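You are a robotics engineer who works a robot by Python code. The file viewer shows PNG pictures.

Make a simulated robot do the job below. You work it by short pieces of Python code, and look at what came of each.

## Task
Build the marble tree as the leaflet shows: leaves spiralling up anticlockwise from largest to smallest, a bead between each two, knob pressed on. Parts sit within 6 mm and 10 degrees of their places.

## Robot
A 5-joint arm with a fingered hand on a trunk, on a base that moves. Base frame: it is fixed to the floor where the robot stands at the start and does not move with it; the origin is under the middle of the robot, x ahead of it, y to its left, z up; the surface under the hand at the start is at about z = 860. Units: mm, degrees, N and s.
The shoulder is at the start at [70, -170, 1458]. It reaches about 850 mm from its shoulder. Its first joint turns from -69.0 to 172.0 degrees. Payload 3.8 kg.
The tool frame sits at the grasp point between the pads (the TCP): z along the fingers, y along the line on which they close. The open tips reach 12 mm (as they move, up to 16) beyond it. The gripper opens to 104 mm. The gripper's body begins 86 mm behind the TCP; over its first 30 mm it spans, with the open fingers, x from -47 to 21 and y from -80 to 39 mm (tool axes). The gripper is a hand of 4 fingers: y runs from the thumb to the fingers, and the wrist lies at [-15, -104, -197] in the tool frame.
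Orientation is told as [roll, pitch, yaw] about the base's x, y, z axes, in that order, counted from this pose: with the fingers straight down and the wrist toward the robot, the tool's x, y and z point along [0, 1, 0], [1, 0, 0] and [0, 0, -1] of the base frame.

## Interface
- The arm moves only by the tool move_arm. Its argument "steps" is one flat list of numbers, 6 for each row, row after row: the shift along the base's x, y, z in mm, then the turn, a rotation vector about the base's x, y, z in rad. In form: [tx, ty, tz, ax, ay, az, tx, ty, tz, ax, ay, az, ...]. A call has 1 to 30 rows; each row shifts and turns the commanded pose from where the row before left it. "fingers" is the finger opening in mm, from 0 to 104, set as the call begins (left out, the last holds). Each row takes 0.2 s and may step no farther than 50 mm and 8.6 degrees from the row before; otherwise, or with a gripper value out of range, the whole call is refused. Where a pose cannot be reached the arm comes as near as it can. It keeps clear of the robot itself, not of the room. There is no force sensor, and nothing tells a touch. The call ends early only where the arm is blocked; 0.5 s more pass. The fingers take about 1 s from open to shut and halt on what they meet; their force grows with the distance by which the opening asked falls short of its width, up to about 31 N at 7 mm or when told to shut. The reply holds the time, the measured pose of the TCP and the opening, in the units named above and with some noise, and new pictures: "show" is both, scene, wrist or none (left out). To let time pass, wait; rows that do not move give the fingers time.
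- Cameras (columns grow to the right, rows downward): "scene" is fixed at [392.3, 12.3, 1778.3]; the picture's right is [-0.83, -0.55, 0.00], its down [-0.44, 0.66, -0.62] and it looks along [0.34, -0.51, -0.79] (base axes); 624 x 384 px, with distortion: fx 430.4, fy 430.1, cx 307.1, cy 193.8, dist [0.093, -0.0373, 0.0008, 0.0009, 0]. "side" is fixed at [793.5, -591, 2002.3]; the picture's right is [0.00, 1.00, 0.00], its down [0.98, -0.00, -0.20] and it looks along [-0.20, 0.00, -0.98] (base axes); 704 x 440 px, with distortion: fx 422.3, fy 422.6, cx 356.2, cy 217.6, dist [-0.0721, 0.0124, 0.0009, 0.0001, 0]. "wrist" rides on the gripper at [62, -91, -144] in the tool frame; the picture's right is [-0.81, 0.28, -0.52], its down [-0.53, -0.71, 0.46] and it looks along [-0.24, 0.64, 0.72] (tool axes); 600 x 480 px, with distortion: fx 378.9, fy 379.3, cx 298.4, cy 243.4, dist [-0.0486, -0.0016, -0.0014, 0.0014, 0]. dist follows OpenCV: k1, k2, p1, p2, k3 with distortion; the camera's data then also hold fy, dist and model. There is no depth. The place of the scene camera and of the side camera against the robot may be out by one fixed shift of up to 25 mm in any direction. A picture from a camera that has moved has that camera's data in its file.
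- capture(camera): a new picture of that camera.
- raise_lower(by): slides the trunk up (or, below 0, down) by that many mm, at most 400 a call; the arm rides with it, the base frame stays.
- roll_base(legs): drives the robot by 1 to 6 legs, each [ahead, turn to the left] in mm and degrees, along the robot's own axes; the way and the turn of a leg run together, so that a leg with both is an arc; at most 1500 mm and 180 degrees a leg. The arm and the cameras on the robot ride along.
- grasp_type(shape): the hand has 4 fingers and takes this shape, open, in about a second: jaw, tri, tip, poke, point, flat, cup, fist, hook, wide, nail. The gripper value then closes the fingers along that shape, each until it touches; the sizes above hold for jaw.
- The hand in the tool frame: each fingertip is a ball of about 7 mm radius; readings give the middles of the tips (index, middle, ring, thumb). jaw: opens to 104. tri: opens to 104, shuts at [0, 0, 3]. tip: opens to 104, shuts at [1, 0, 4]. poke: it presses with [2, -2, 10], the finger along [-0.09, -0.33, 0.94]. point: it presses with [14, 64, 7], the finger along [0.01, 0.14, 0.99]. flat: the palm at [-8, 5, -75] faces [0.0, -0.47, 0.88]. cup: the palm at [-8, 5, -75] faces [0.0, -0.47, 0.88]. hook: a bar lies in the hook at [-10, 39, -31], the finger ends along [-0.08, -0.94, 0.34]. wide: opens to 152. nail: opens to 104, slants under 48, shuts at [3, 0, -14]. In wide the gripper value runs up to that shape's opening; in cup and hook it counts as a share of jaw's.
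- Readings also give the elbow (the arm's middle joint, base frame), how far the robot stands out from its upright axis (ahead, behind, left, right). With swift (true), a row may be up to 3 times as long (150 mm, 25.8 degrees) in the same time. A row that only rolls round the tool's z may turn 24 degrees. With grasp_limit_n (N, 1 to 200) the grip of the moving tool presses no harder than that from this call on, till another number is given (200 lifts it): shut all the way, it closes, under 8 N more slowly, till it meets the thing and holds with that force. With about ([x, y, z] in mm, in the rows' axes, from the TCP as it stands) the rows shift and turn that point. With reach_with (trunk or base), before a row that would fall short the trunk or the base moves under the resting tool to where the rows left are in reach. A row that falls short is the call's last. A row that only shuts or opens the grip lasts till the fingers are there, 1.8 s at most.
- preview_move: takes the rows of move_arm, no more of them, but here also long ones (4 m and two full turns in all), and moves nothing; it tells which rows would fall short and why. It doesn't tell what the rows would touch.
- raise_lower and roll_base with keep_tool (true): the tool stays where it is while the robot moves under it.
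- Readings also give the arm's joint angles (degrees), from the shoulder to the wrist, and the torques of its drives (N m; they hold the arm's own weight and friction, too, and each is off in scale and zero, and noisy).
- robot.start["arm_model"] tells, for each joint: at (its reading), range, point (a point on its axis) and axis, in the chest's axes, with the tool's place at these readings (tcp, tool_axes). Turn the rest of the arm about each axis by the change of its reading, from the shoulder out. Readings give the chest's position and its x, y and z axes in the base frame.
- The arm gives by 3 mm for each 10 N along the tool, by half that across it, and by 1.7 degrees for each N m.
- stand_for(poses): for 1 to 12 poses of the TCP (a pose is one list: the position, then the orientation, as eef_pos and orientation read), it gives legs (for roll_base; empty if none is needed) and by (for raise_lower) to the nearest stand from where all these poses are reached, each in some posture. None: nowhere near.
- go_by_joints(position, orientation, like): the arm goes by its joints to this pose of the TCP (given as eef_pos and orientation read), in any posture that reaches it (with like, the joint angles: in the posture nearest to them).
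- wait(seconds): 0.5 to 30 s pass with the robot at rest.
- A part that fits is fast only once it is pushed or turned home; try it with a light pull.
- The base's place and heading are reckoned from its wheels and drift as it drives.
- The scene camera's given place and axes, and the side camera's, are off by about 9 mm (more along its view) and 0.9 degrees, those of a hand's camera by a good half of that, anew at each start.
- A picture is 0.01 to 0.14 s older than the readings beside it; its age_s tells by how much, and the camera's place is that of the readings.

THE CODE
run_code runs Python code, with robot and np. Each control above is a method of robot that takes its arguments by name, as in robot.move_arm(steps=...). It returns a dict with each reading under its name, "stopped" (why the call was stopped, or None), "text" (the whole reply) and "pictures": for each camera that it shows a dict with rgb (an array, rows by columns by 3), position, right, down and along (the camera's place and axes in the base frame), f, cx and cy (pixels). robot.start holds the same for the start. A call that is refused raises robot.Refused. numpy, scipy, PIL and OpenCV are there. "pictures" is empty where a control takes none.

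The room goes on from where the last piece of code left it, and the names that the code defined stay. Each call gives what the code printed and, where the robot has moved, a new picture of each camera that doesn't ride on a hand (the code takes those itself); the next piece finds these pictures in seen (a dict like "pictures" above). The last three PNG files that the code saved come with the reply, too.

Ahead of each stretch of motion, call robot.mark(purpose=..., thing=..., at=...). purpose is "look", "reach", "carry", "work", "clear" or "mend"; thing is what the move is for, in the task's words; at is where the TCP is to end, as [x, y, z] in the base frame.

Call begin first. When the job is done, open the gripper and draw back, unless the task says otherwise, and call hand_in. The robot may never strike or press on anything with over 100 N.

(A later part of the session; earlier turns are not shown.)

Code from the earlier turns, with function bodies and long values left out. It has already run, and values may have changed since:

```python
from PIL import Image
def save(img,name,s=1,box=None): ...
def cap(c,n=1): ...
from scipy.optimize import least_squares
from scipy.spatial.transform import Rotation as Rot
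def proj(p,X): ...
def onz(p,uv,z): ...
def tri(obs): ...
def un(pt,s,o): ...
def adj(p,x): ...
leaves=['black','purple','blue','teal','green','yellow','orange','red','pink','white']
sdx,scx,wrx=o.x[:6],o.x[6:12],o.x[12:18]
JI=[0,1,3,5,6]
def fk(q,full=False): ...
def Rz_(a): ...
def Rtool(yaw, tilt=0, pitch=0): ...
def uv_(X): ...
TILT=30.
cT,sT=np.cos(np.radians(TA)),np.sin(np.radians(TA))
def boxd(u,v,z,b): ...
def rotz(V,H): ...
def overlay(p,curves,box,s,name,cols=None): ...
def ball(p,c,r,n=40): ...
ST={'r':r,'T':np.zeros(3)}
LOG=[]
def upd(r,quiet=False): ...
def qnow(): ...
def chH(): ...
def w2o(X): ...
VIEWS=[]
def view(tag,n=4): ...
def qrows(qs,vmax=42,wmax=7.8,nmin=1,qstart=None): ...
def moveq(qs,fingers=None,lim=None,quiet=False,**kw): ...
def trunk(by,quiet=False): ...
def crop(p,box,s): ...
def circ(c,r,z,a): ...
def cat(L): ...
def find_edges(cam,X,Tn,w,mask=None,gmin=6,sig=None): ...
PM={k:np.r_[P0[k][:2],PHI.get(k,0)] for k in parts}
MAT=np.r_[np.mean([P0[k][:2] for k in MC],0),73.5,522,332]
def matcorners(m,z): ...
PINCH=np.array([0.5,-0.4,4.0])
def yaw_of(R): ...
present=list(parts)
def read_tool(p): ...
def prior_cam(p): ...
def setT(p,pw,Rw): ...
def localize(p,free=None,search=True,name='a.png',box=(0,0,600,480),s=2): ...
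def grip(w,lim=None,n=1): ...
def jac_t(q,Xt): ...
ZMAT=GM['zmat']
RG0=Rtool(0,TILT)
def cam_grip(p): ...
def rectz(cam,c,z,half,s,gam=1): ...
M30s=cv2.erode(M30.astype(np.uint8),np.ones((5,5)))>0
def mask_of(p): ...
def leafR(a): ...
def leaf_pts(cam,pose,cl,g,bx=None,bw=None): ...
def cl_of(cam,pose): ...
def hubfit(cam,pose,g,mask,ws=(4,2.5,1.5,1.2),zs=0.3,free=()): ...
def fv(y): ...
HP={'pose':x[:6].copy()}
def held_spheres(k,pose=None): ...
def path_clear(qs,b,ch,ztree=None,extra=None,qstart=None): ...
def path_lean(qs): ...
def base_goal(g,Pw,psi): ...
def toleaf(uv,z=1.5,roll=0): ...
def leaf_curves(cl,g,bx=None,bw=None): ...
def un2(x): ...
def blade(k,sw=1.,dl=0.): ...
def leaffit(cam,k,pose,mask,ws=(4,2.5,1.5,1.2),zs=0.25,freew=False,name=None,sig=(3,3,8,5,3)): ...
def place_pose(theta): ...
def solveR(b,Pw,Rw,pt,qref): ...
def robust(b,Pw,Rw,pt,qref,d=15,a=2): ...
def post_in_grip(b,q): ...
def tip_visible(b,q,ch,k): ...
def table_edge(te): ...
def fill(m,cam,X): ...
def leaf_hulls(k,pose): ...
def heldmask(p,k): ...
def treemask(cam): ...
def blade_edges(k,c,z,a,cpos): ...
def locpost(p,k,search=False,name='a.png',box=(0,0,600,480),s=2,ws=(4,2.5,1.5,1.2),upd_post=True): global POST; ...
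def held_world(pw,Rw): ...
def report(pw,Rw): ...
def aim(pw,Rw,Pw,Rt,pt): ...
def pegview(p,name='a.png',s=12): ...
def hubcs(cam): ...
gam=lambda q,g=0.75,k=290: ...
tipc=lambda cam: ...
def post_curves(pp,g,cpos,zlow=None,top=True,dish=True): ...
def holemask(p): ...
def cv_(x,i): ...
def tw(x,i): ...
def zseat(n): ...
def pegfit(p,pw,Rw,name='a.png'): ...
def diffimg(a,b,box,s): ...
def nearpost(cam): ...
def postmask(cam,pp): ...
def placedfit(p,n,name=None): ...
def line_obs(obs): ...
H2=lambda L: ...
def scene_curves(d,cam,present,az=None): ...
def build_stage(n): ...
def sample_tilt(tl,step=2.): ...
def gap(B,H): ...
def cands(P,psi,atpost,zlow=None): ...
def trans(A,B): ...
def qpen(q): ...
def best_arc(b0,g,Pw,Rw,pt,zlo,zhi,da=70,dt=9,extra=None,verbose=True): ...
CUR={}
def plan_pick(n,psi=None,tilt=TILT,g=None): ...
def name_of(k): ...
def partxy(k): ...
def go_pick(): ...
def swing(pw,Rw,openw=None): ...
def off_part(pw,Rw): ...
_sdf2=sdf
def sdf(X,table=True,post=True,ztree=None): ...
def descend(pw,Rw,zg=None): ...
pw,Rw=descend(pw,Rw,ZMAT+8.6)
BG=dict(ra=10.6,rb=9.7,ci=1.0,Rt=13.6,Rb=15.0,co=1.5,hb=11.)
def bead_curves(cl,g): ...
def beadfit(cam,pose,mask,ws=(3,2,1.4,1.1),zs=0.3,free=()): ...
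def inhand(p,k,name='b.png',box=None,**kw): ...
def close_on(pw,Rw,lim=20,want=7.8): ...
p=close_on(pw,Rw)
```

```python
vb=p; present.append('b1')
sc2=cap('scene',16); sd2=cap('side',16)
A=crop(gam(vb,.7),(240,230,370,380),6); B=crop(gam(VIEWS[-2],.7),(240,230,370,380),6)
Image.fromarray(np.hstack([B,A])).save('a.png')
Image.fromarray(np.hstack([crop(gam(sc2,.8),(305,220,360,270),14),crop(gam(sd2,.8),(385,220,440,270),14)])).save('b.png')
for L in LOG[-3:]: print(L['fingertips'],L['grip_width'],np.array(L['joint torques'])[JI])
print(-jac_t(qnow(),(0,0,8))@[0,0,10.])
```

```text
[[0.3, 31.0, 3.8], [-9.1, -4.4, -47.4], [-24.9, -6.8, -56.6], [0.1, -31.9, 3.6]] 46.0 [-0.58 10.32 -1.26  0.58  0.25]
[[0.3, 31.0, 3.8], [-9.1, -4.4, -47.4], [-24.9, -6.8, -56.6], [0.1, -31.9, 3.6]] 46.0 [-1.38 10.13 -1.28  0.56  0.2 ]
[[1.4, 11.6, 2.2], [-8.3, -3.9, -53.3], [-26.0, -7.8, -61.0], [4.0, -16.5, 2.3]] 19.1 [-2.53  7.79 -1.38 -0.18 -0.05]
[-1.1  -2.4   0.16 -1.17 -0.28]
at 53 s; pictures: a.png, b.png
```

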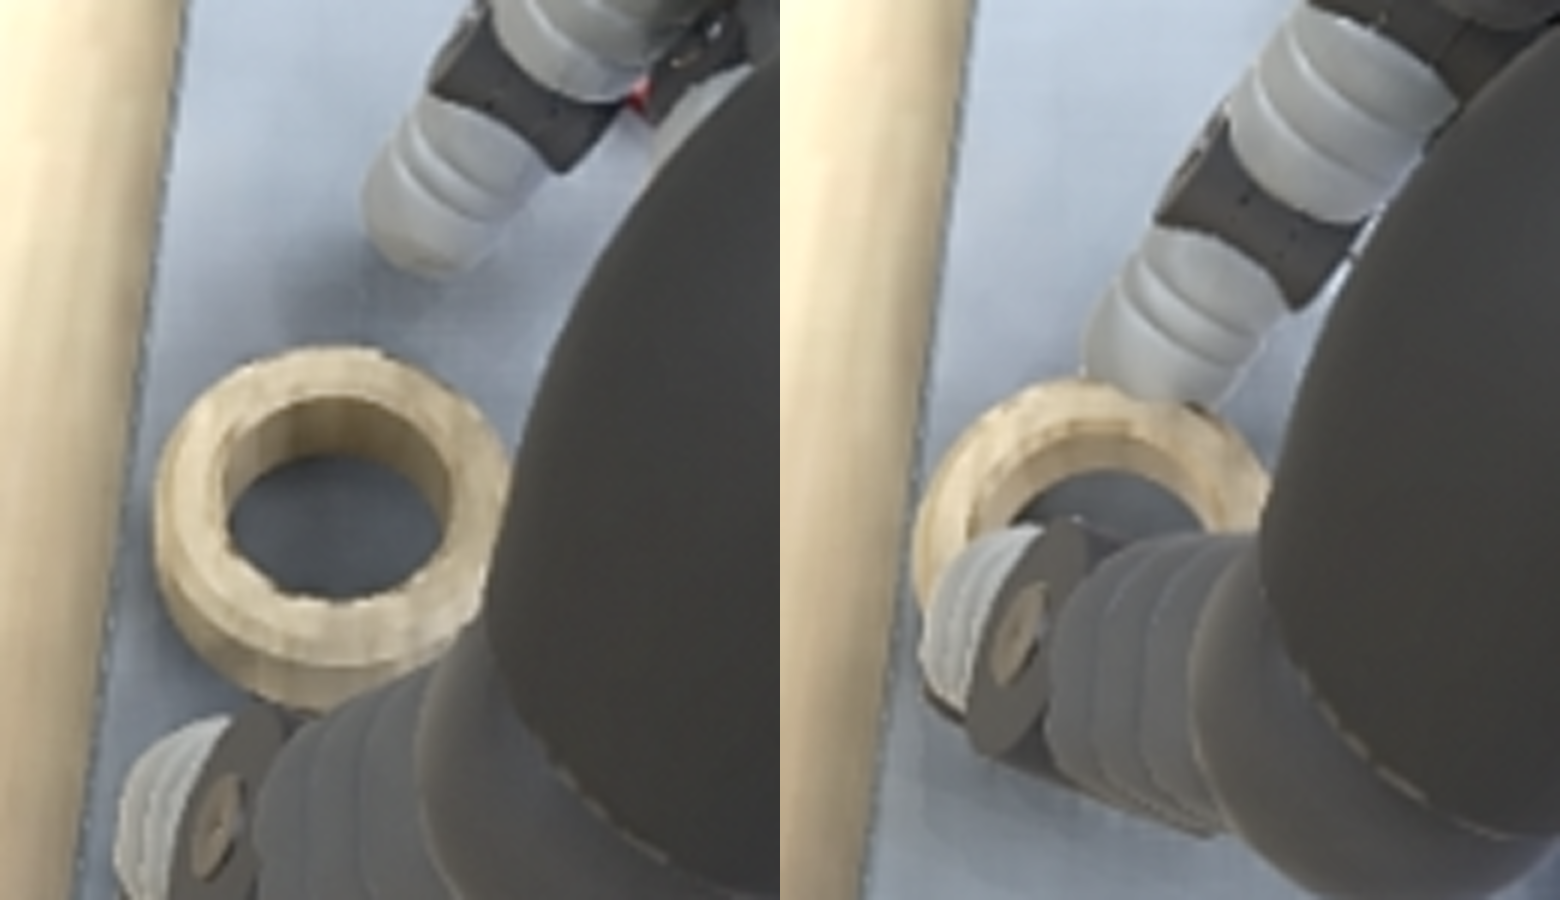

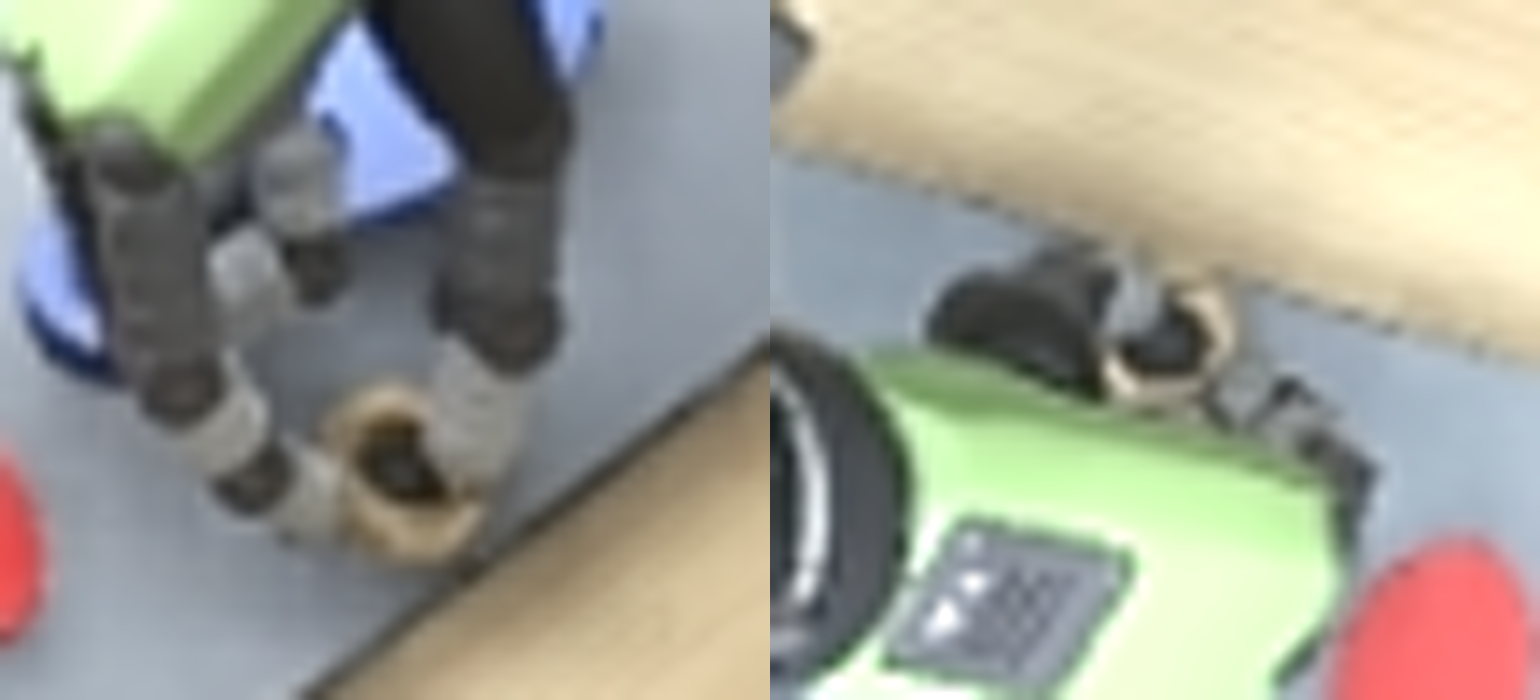

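```python
robot.mark(purpose="mend",thing="bead",at=[float(v) for v in ST['r']['eef_pos']])
r=grip(46,n=2)
p=view('b1 reopen',10); pw,Rw=localize(p,'b1',search=False,name='a.png',box=(220,200,400,400),s=6); off_part(pw,Rw)
sc2=cap('scene',24); sd2=cap('side',24); scB,sdB=adj(sc2,scx),adj(sd2,sdx); ft=np.array(r['fingertips']); F=pw+ft@Rw.T
def cs_(cam): return [ball(cam,F[0],7,16),ball(cam,F[3],7,16),proj(cam,circ(PM['b1'],15,ZMAT+9.5,np.arange(0,360,20.))[0])]
Image.fromarray(np.hstack([overlay(gam(scB,.8),cs_(scB),(310,225,355,270),17,None),overlay(gam(sdB,.8),cs_(sdB),(390,222,435,267),17,None)])).save('b.png')
overlay(gam(p,.7),[ball(p['cam'],F[0],7),ball(p['cam'],F[3],7),proj(p['cam'],[[*F[0][:2],ZMAT],[*F[3][:2],ZMAT]])],(245,235,345,390),8,'c.png')
```

```text
t 55.0 stopped None tcp [650.8, -426.7, 882.8] [29.9, -0.1, 61.9] w 46.1 q [-54.4  72.   49.8  61.6  93.6] chest [43.1, -357.4, 1327.9] H 66.57
tips [0.1, 30.3, 4.2] [0.1, -30.8, 3.6] tq [-0.6, 9.57, 1.1, -1.47, 0.21, 0.68, 0.21]
loc [-0.53  0.21 -0.54  0.04 -0.    0.06 -2.35 -0.59  0.  ] n 444 med 0.24 T [10.67 -1.3  -2.  ] pinch [ 644.36 -448.49  878.3 ] yaw 59.9 tilt 29.9 pitch 0.2
  pinch off part (grip xy) [ 3.16 -1.01] above mat 7.9
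at 56 s; pictures: scene, side, a.png, b.png, c.png
```

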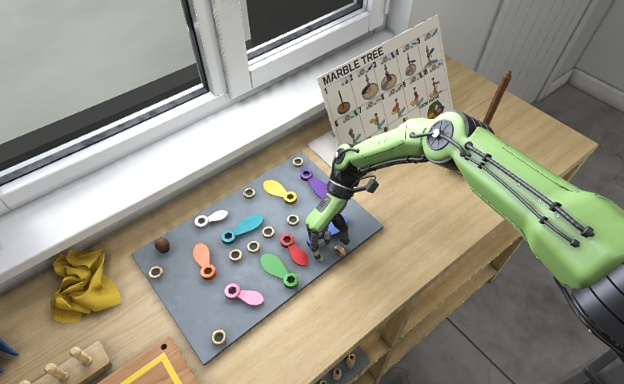

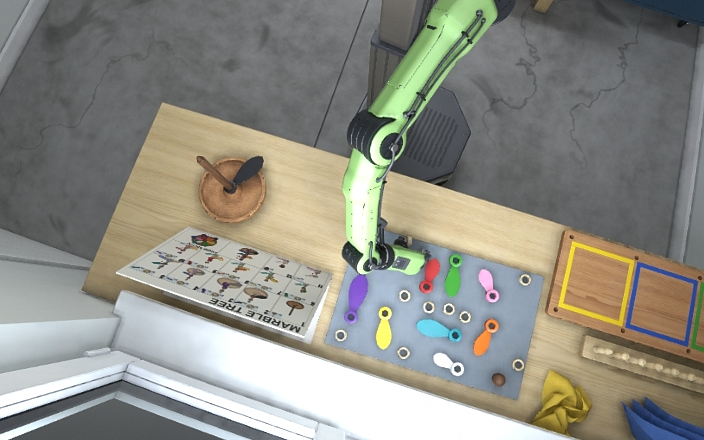

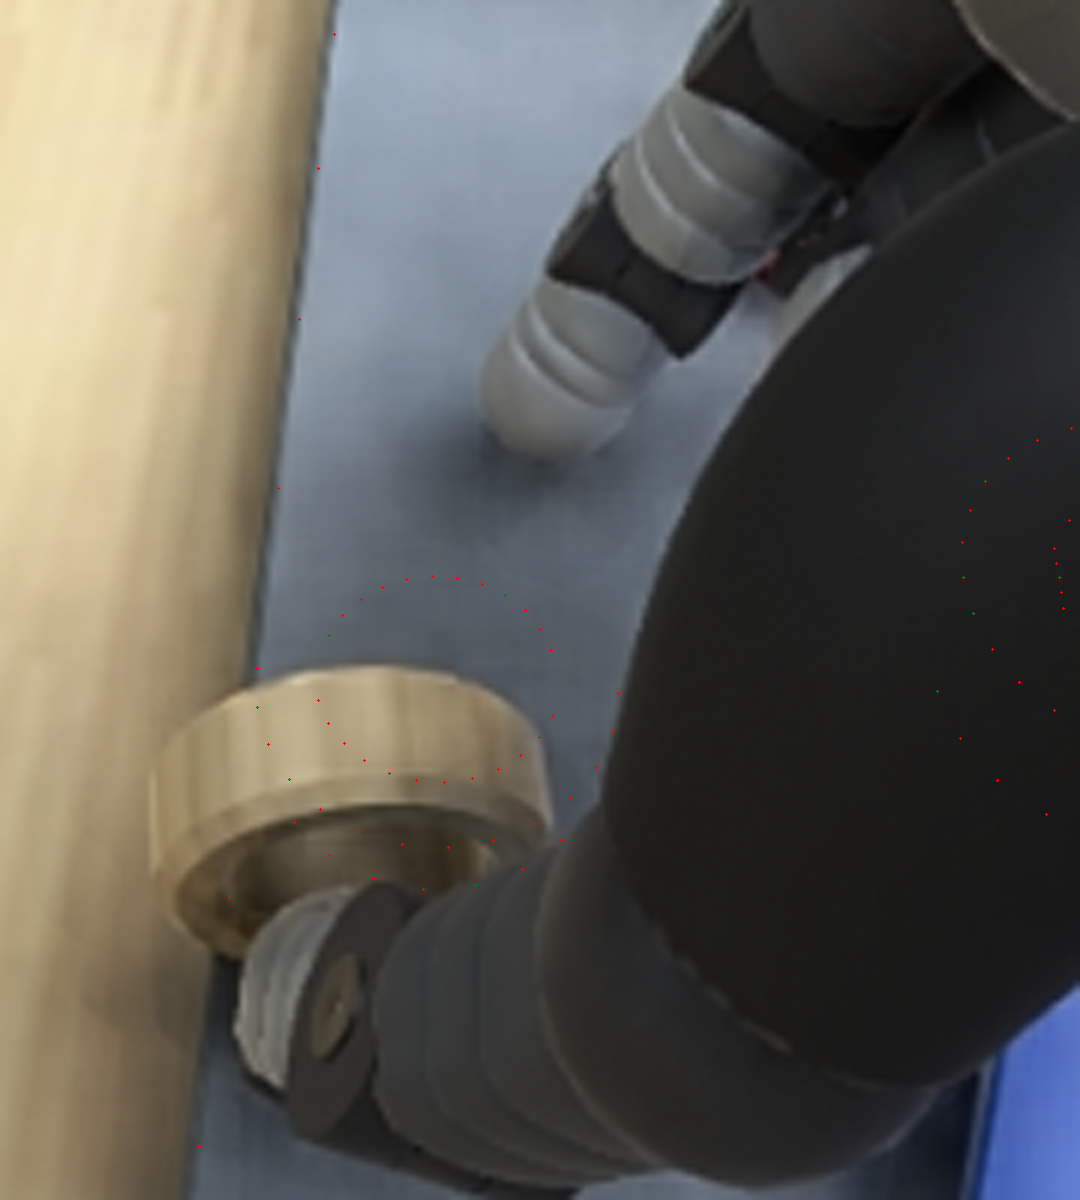

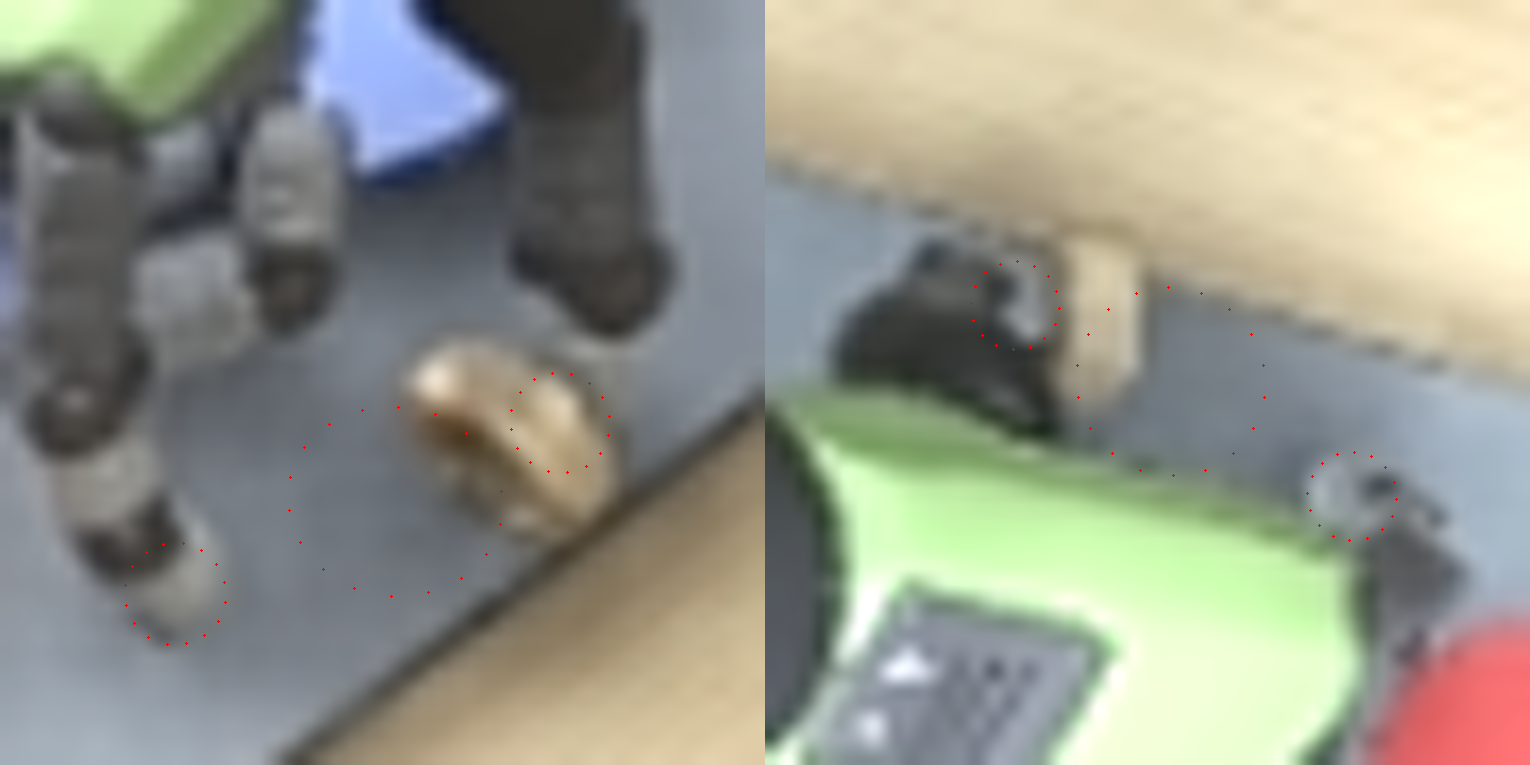

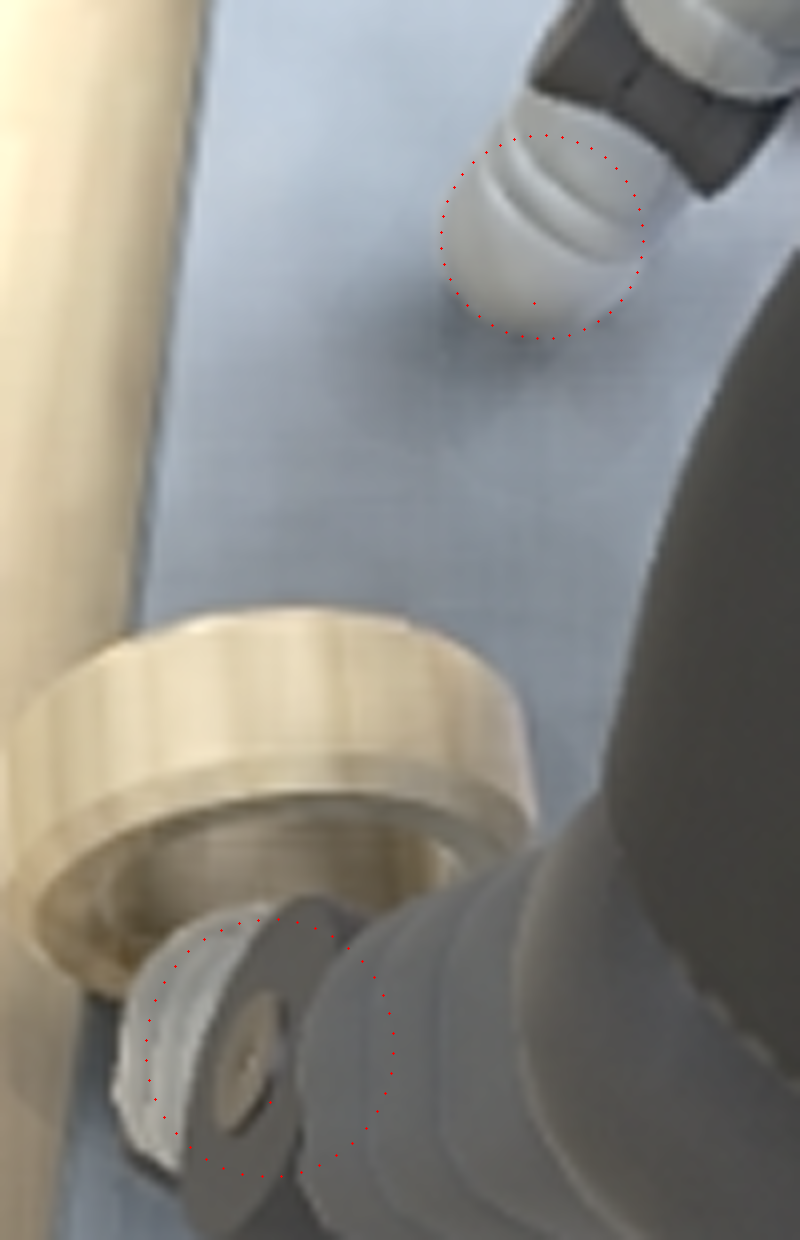

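```python
vr=p; cam=p['cam']
c0_,e_=tri([(cam,un((352,835),6,(220,200))),(sdB,un((335,322),17,(390,222))),(scB,un((512,437),17,(310,225)))]); print(c0_,e_)
def ringc(x):
    R=leafR([x[3],90+x[4],0]); a=np.arange(0,360,6.); L=[circ([0,0],r_,z_,a) for r_,z_ in((15,4),(15,-4),(13.5,-5.5),(10.6,-5.5),(9.7,-4.5))]; return [(X@R.T+x[:3],T@R.T) for X,T in L]
far=[(165,760),(230,700),(300,672),(380,663),(460,678),(525,725)]; near=[(175,855),(250,808),(340,780),(430,773),(510,790)]; inn=[(200,880),(280,835),(370,810),(450,818)]
def dist(cv,pts):
    uv=proj(cam,cv); out=[]
    for q in pts:
        q=un(q,6,(220,200)); d=np.linalg.norm(uv-q,axis=1); i=d.argmin(); t=uv[(i+1)%len(uv)]-uv[i-1]; out.append((t[0]*(q-uv[i])[1]-t[1]*(q-uv[i])[0])/np.linalg.norm(t))
    return out
def f(x):
    cs=ringc(x); return np.r_[dist(cs[0][0],far),dist(cs[1][0],near),dist(cs[3][0],inn),(x[2]-ZMAT-15)/.5,x[4]/3,(proj(sdB,x[:3])[0]-un((335,322),17,(390,222)))/.6]
o=least_squares(f,np.r_[c0_[:2],ZMAT+15,85,0]); RX=o.x; print(RX,o.fun.round(1),'uv',uv_(RX[:3]),'mat edge u',uv_(matcorners(MAT,0))[1:3])
print('thumb',F[3],'index',F[0],'grip coords of ring',rotz(RX[:2]-(pw+Rw@PINCH)[:2],-yaw_of(Rw)))
A=overlay(gam(p,.8),[proj(cam,c[0]) for c in ringc(RX)],(230,290,330,380),8,None); B=overlay(gam(sdB,.8),[proj(sdB,c[0][::3]) for c in ringc(RX)[:2]],(390,222,435,267),16,None)
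Image.fromarray(np.hstack([A,B])).save('a.png')
```

```text
[ 632.32 -464.44  885.52] [array([ 1.05, -2.76]), array([-0.73, -0.35]), array([-0.31,  0.33])]
[ 631.26 -463.64  885.21   86.73   -2.21] [ 2.1 -0.2 -1.1 -1.   0.2 -0.1  1.4  1.3  0.8  0.7  0.9 -2.8 -0.7 -1.3 -0.6 -0.3 -0.7 -0.8 -1.2] uv [[ 739.24 -258.82  885.21]] mat edge u [[ 731.26 -396.89    0.  ]
 [ 726.18  122.3     0.  ]]
thumb [ 629.57 -475.06  878.36] index [ 659.97 -422.06  878.01] grip coords of ring [-19.67   3.72]
at 56 s; pictures: a.png
```

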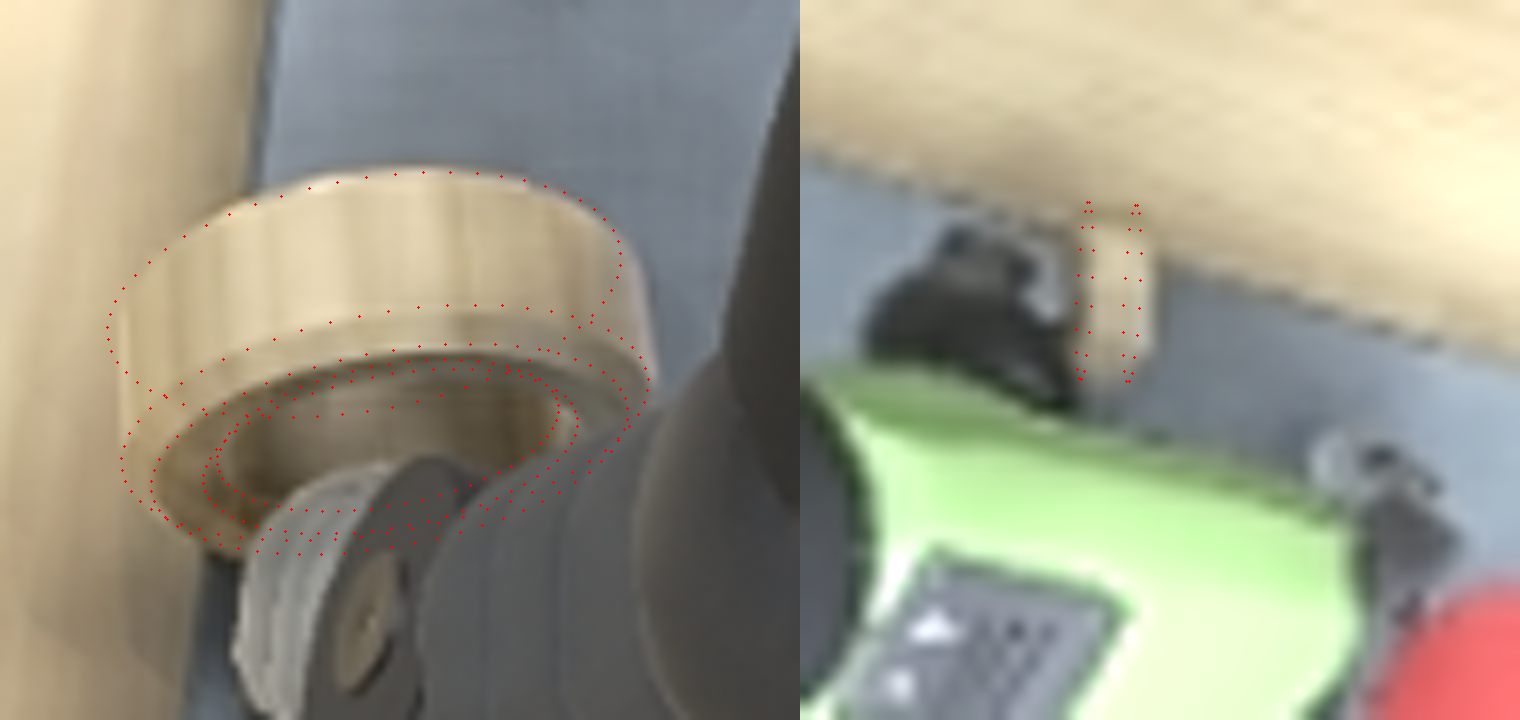

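```python
def base_from(pw,Rw):
    H=chH()+ST['T'][2]; pf,Rf=fk(qnow()); o_=pw-Rz_(H)@pf; return np.r_[o_[:2],H],o_[2]
def solve_pos(b,ch,Pw,pt,psi0,qref,tilt=TILT,pitch=0):
    def zf(psi):
        q,z=solveR(b,Pw,Rtool(psi,tilt,pitch),pt,qref); return q,(None if q is None else z+ch-Pw[2])
    a,c=psi0,psi0+0.5; (qa,fa),(qc,fc)=zf(a),zf(c)
    for i in range(8):
        if abs(fc)<0.05: break
        n=c-np.clip(fc*(c-a)/(fc-fa),-8,8); a,fa=c,fc; c=n; qc,fc=zf(c)
    return qc,c
b,ch=base_from(pw,Rw); ax=np.r_[np.cos(np.radians(83)),np.sin(np.radians(83)),0]; pp=pw+Rw@PINCH; IT=np.array([0.1,30.5,4.]); rc=np.r_[631.6,-463.6,ZMAT]
way=[(pp-3*ax+[0,0,2],PINCH),(pp-7*ax+[0,0,12],PINCH),(pp-12*ax+[0,0,20],PINCH),(rc+20*ax+[0,0,28],IT),(rc+11*ax+[0,0,28],IT),(rc+1*ax+[0,0,28],IT)]
qs=[];psi=yaw_of(Rw);qr=qnow()
for P_,pt in way:
    qr,psi=solve_pos(b,ch,P_,pt,psi,qr); qs.append(qr); print(qr,round(psi,1))
rows,qk=qrows(qs,vmax=5)
inp=np.cross([0,0,1.],ax)
for q in qk:
    pf,Rf=fk(q); T_=np.array([rotz(pf+Rf@t,b[2])+np.r_[b[:2],ch]-rc for t in (IT,[0,-31,3.6])]); print(np.c_[T_@ax,T_@inp,T_[:,2]].round().ravel(),end=' | ')
print(robot.preview_move(steps=rows.ravel().tolist())['text'])
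```

```text
[-54.65  72.15  49.24  62.54  93.49] 60.3
[-55.75  73.56  48.19  65.65  92.18] 63.5
[-56.66  74.54  47.1   68.33  90.98] 66.0
[-59.83  75.1   48.17  71.03  86.07] 71.8
[-59.97  74.39  46.98  72.05  85.67] 71.3
[-60.08  73.56  45.64  73.14  85.29] 70.7
[ 44. -23.   9. -13.   0.   9.] | [ 41. -23.  11. -16.   0.  11.] | [ 40. -22.  15. -18.  -0.  16.] | [ 39. -22.  20. -19.  -1.  20.] | [ 37. -22.  24. -22.  -2.  24.] | [ 34. -21.  28. -25.  -3.  28.] | [ 31. -17.  29. -28.  -0.  29.] | [ 28. -13.  28. -31.   3.  29.] | [ 25.  -9.  28. -35.   5.  28.] | [ 22.  -5.  28. -38.   8.  28.] | [ 20.  -0.  28. -40.  12.  28.] | [ 15.   0.  28. -45.  12.  29.] | [ 11.  -0.  28. -50.  12.  28.] | [  6.  -0.  28. -54.  12.  28.] | [  2.  -0.  28. -58.  13.  28.] | [  1.  -0.  28. -59.  13.  28.] | every row is in reach
fingertips at the last pose, as now bent (base frame): [[636.0, -440.0, 899.0], [658.0, -482.0, 939.0], [675.0, -491.0, 938.0], [619.0, -499.0, 900.0]]
at 56 s; pictures: scene, side
```

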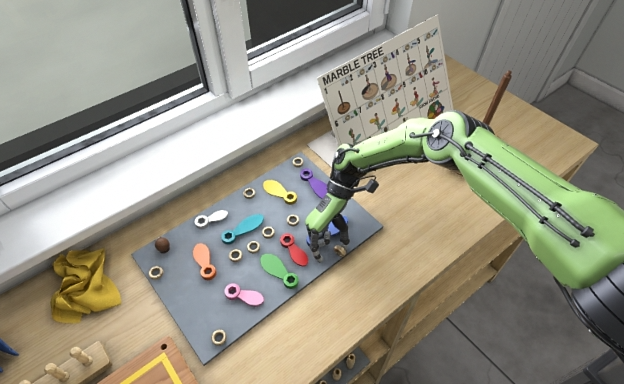

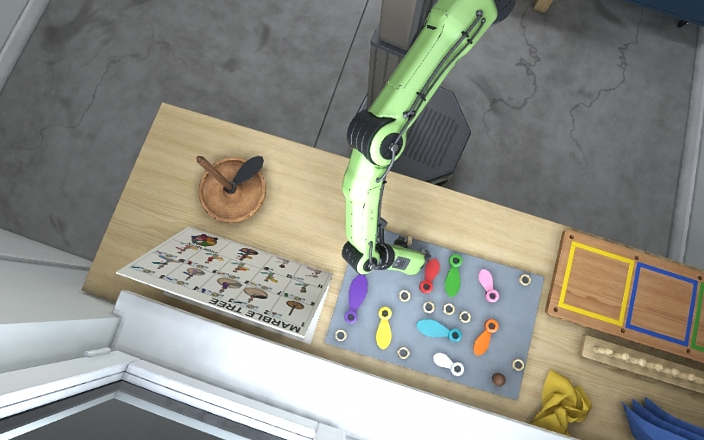

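```python
robot.mark(purpose="mend",thing="bead",at=[float(v) for v in w2o(rc-25*ax+[0,0,31])])
moveq(qs[:4],vmax=7)
if 'b1' in present: present.remove('b1')
p=view('b1 before nudge',6); pw,Rw=localize(p,search=False,name=None)
overlay(gam(p,.8),[proj(p['cam'],c[0]) for c in ringc(RX)[:2]]+[ball(p['cam'],pw+Rw@IT,7)],(220,200,400,400),5,'a.png'); T_=pw+Rw@IT-rc; print(T_@ax,T_@inp,T_[2])
```

```text
t 58.2 stopped None tcp [631.8, -449.8, 902.2] [30.0, 0.0, 73.6] w 46.1 q [-59.8  75.   48.2  71.   86.1] chest [42.9, -357.2, 1327.9] H 66.57
loc [-0.42 -0.61 -0.09  0.05  0.03 -0.01  0.    0.    0.  ] n 302 med 0.2 T [10.31 -1.81 -2.01] pinch [ 624.11 -473.21  898.35] yaw 71.6 tilt 30.0 pitch 0.1
19.76933498169036 -0.19162579680780006 27.846675246299128
at 58 s; pictures: scene, side, a.png
```

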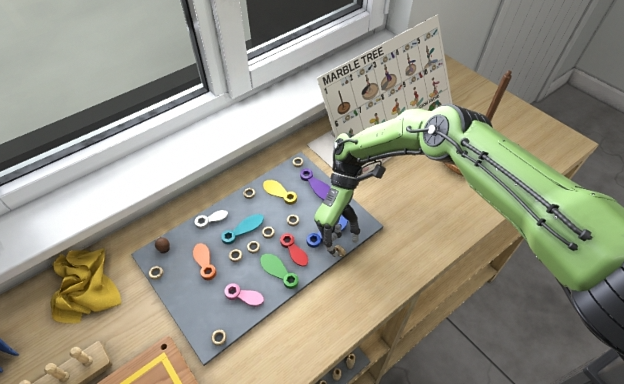

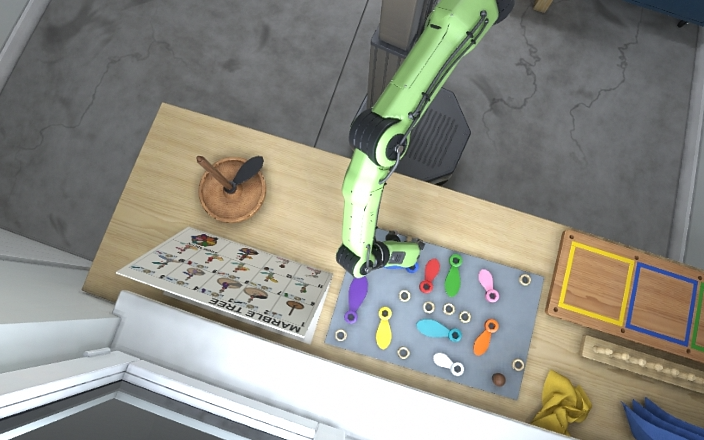

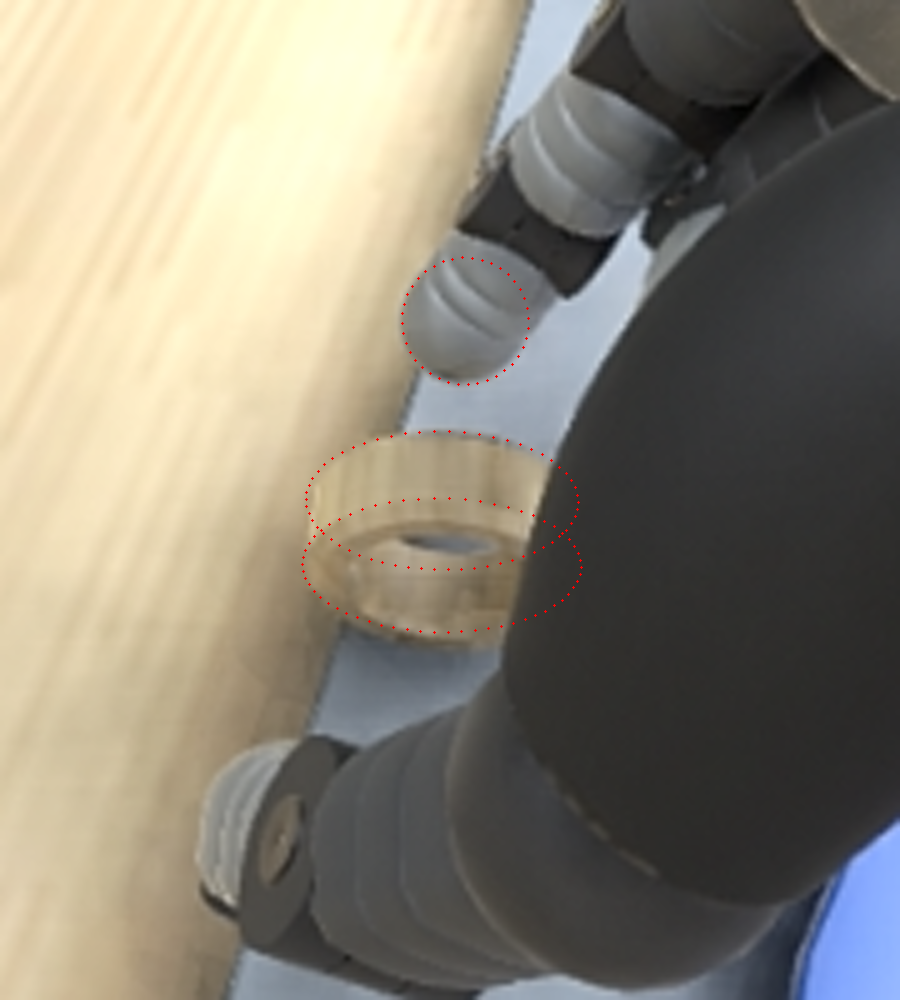

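```python
moveq(qs[4:],vmax=5,nmin=5)
p=view('b1 after nudge',6); pw,Rw=localize(p,search=False,name=None)
save(p['rgb'],'a.png',2); sc2=cap('scene',8); save(sc2['rgb'],'b.png',10,(300,205,390,285))
```

```text
t 59.7 stopped None tcp [629.5, -469.3, 902.0] [29.9, 0.0, 72.8] w 46.1 q [-60.1  73.6  45.8  73.   85.1] chest [43.0, -357.2, 1327.9] H 66.57
loc [ 0.46  0.34 -0.26 -0.03 -0.06  0.04  0.    0.    0.  ] n 376 med 0.21 T [10.4  -1.95 -1.96] pinch [ 621.74 -491.7   898.62] yaw 70.9 tilt 29.8 pitch -0.0
at 60 s; pictures: scene, side, a.png, b.png
```

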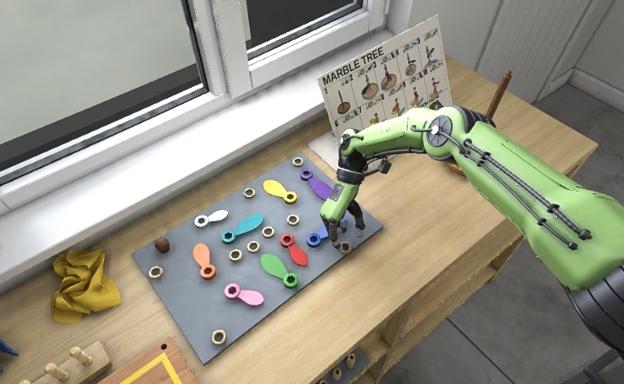

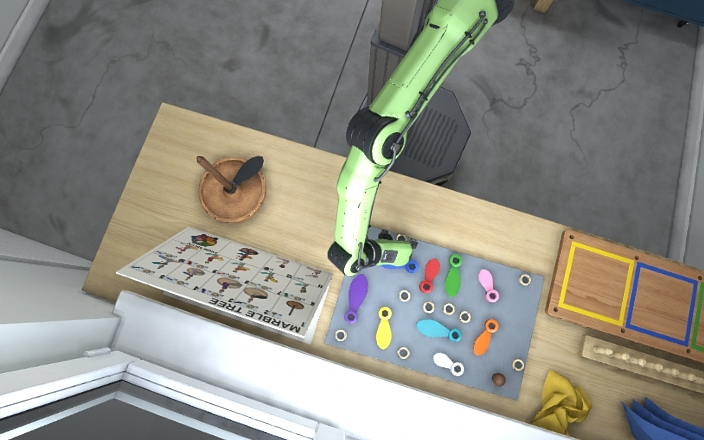

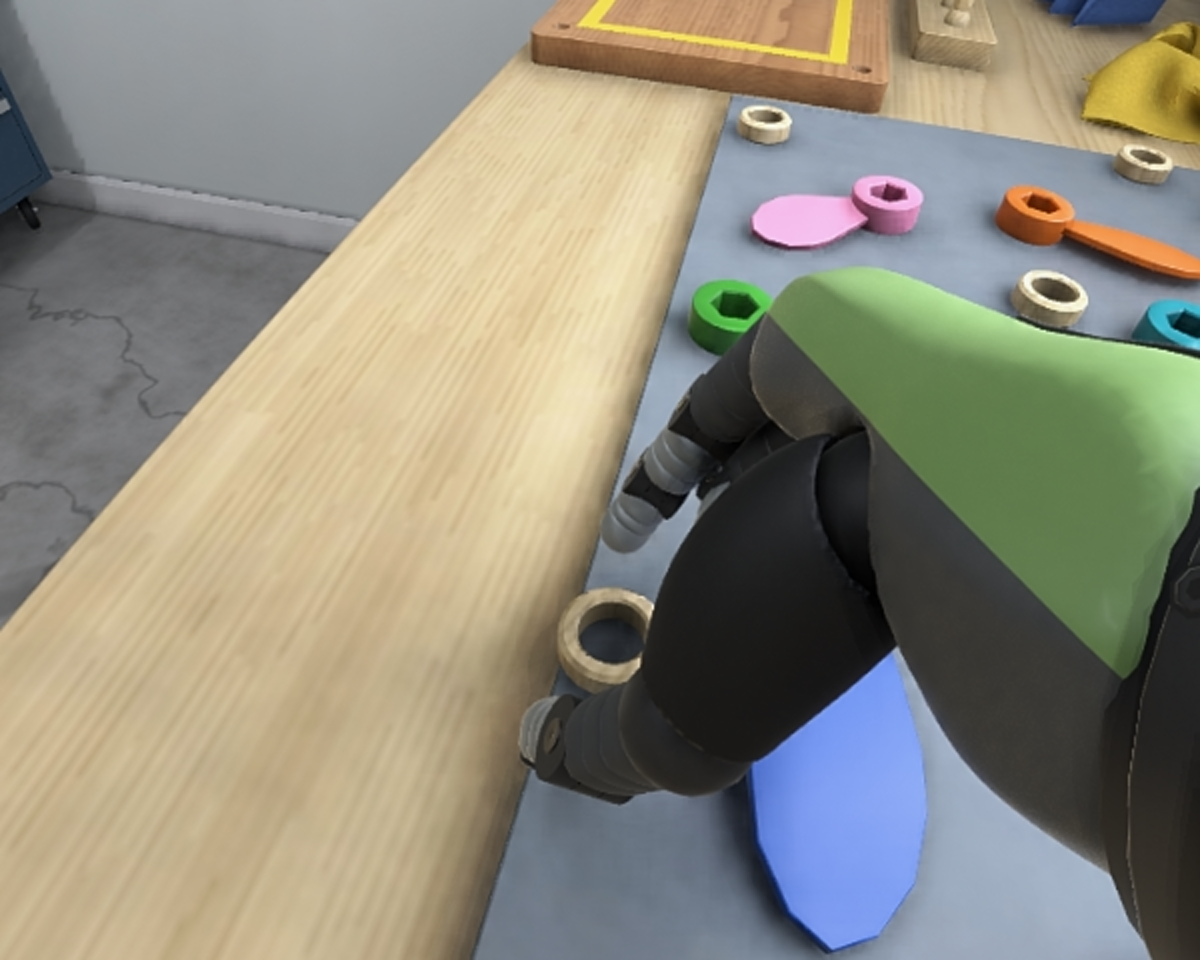

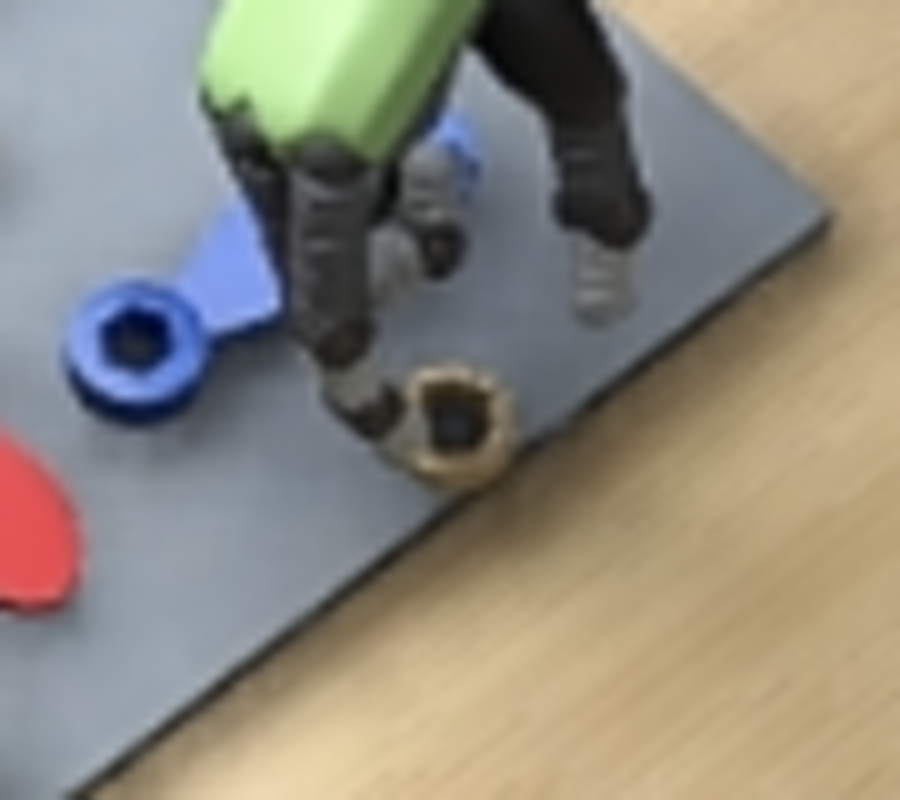

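```python
PM['b1'][:2]=onz(p['cam'],un((612,627),2,(0,0)),ZMAT+10.7)[0][:2]; present.append('b1'); print(PM['b1'])
for i in range(2): pw,Rw=localize(p,'b1',search=False,name='a.png',box=(230,240,380,400),s=6)
print(PM['b1'],uv_(np.r_[PM['b1'][:2],0]))
robot.mark(purpose="reach",thing="bead",at=[float(v) for v in np.r_[w2o(PM['b1'][:2]),ZMAT+11]])
def centre(pw,Rw,psi=None,vmax=20):
    q,z=aim(pw,Rw,partxy(CUR['k']),Rtool(yaw_of(Rw) if psi is None else psi,CUR['tilt']),PINCH); print('centre',q,z); assert z>ZMAT+24
    moveq([q],vmax=vmax,nmin=2); p=view(CUR['k']+' centred',6); pw,Rw=localize(p,search=False,name=None); off_part(pw,Rw); return pw,Rw
pw,Rw=centre(pw,Rw)
pw,Rw=descend(pw,Rw,ZMAT+7.4)
```

```text
[ 628.06 -483.65    0.  ]
loc [-0.    0.01 -0.27 -0.03 -0.06 -0.   -0.02 -1.13  0.  ] n 397 med 0.21 T [10.4  -1.93 -1.96] pinch [ 621.74 -491.69  898.61] yaw 70.9 tilt 29.8 pitch -0.0
loc [ 0.   -0.02 -0.27 -0.03 -0.06  0.    0.   -0.02  0.  ] n 398 med 0.21 T [10.39 -1.97 -1.96] pinch [ 621.74 -491.71  898.61] yaw 70.9 tilt 29.8 pitch 0.0
[ 628.04 -484.8     0.  ] [[ 742.34 -279.99    0.  ]]
centre [-59.59  74.52  45.52  73.27  86.24] 903.6413482208263
t 60.6 stopped None tcp [636.6, -463.0, 907.4] [30.0, 0.1, 72.9] w 46.1 q [-59.7  74.5  45.5  73.3  86.2] chest [42.9, -357.3, 1327.9] H 66.57
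loc [-0.54  0.54 -0.51  0.08  0.01 -0.    0.    0.    0.  ] n 351 med 0.2 T [ 9.87 -1.39 -1.97] pinch [ 627.83 -484.94  903.47] yaw 71.0 tilt 30.0 pitch 0.1
  pinch off part (grip xy) [-0.21  0.16] above mat 33.1
t 61.6 stopped None tcp [635.5, -462.2, 883.7] [29.8, 0.1, 72.9] w 46.1 q [-59.6  74.5  45.5  73.1  86.1] chest [43.2, -356.6, 1304.3] H 66.57
dtq [-0.93 -0.85  0.23 -0.1  -0.09]
loc [ 0.56 -1.43 -0.79 -0.   -0.02 -0.06 -0.1   0.04  0.  ] n 434 med 0.21 T [10.97 -2.13 -2.03] pinch [ 627.95 -485.36  879.29] yaw 70.9 tilt 29.8 pitch 0.0
  pinch off part (grip xy) [-0.56 -0.2 ] above mat 8.9
at 62 s; pictures: scene, side, a.png
```

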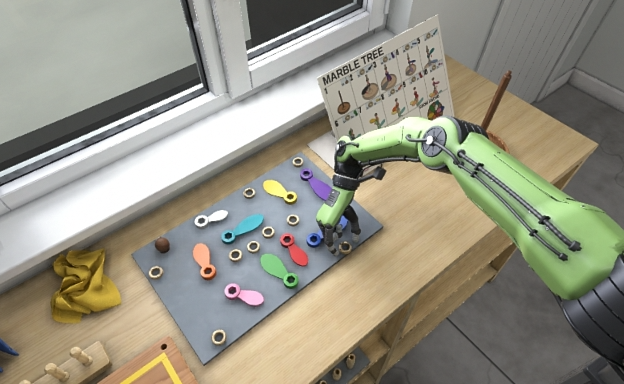

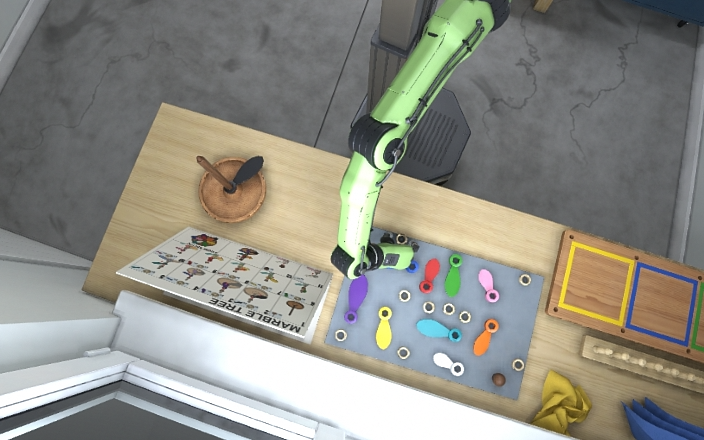

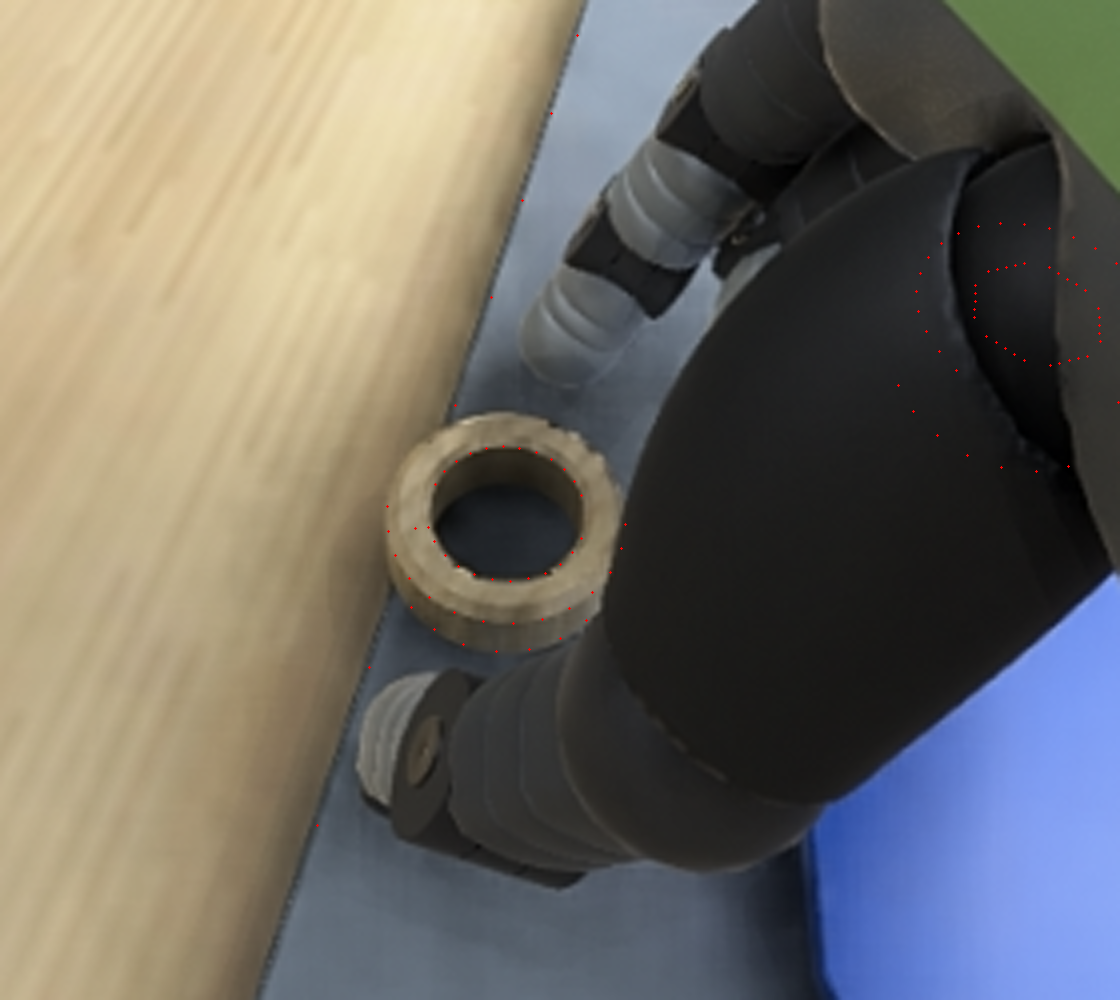

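```python
r=upd(robot.wait(seconds=0.5)); print(np.array(r['joint torques'])[JI],r['trunk travel left (down, up)'],robot.preview_move(steps=[0]*6)['text'])
p=view('b1 low2',6); pw,Rw=localize(p,'b1',search=False,name=None); off_part(pw,Rw); print(pw+Rw@IT,w2o(pw+Rw@IT))
```

```text
t 62.1 stopped None tcp [635.1, -463.0, 881.4] [29.9, 0.1, 72.9] w 46.1 q [-59.6  74.5  45.6  73.   86.1] chest [43.5, -356.7, 1304.3] H 66.57
[-1.42  9.34 -1.77  0.66  0.25] [-756.0, 184.0] every row is in reach
fingertips at the last pose, as now bent (base frame): [[643.0, -433.0, 879.0], [664.0, -475.0, 919.0], [681.0, -484.0, 919.0], [625.0, -491.0, 880.0]]
loc [-0.02  1.13  0.39  0.05 -0.02 -0.   -0.04  0.04  0.  ] n 429 med 0.21 T [10.97 -0.97 -2.03] pinch [ 627.46 -484.79  878.63] yaw 70.9 tilt 29.9 pitch 0.0
  pinch off part (grip xy) [-0.22  0.4 ] above mat 8.3
[ 637.9  -455.71  878.45] [ 642.65 -432.22  878.45]
at 62 s; pictures: scene, side
```

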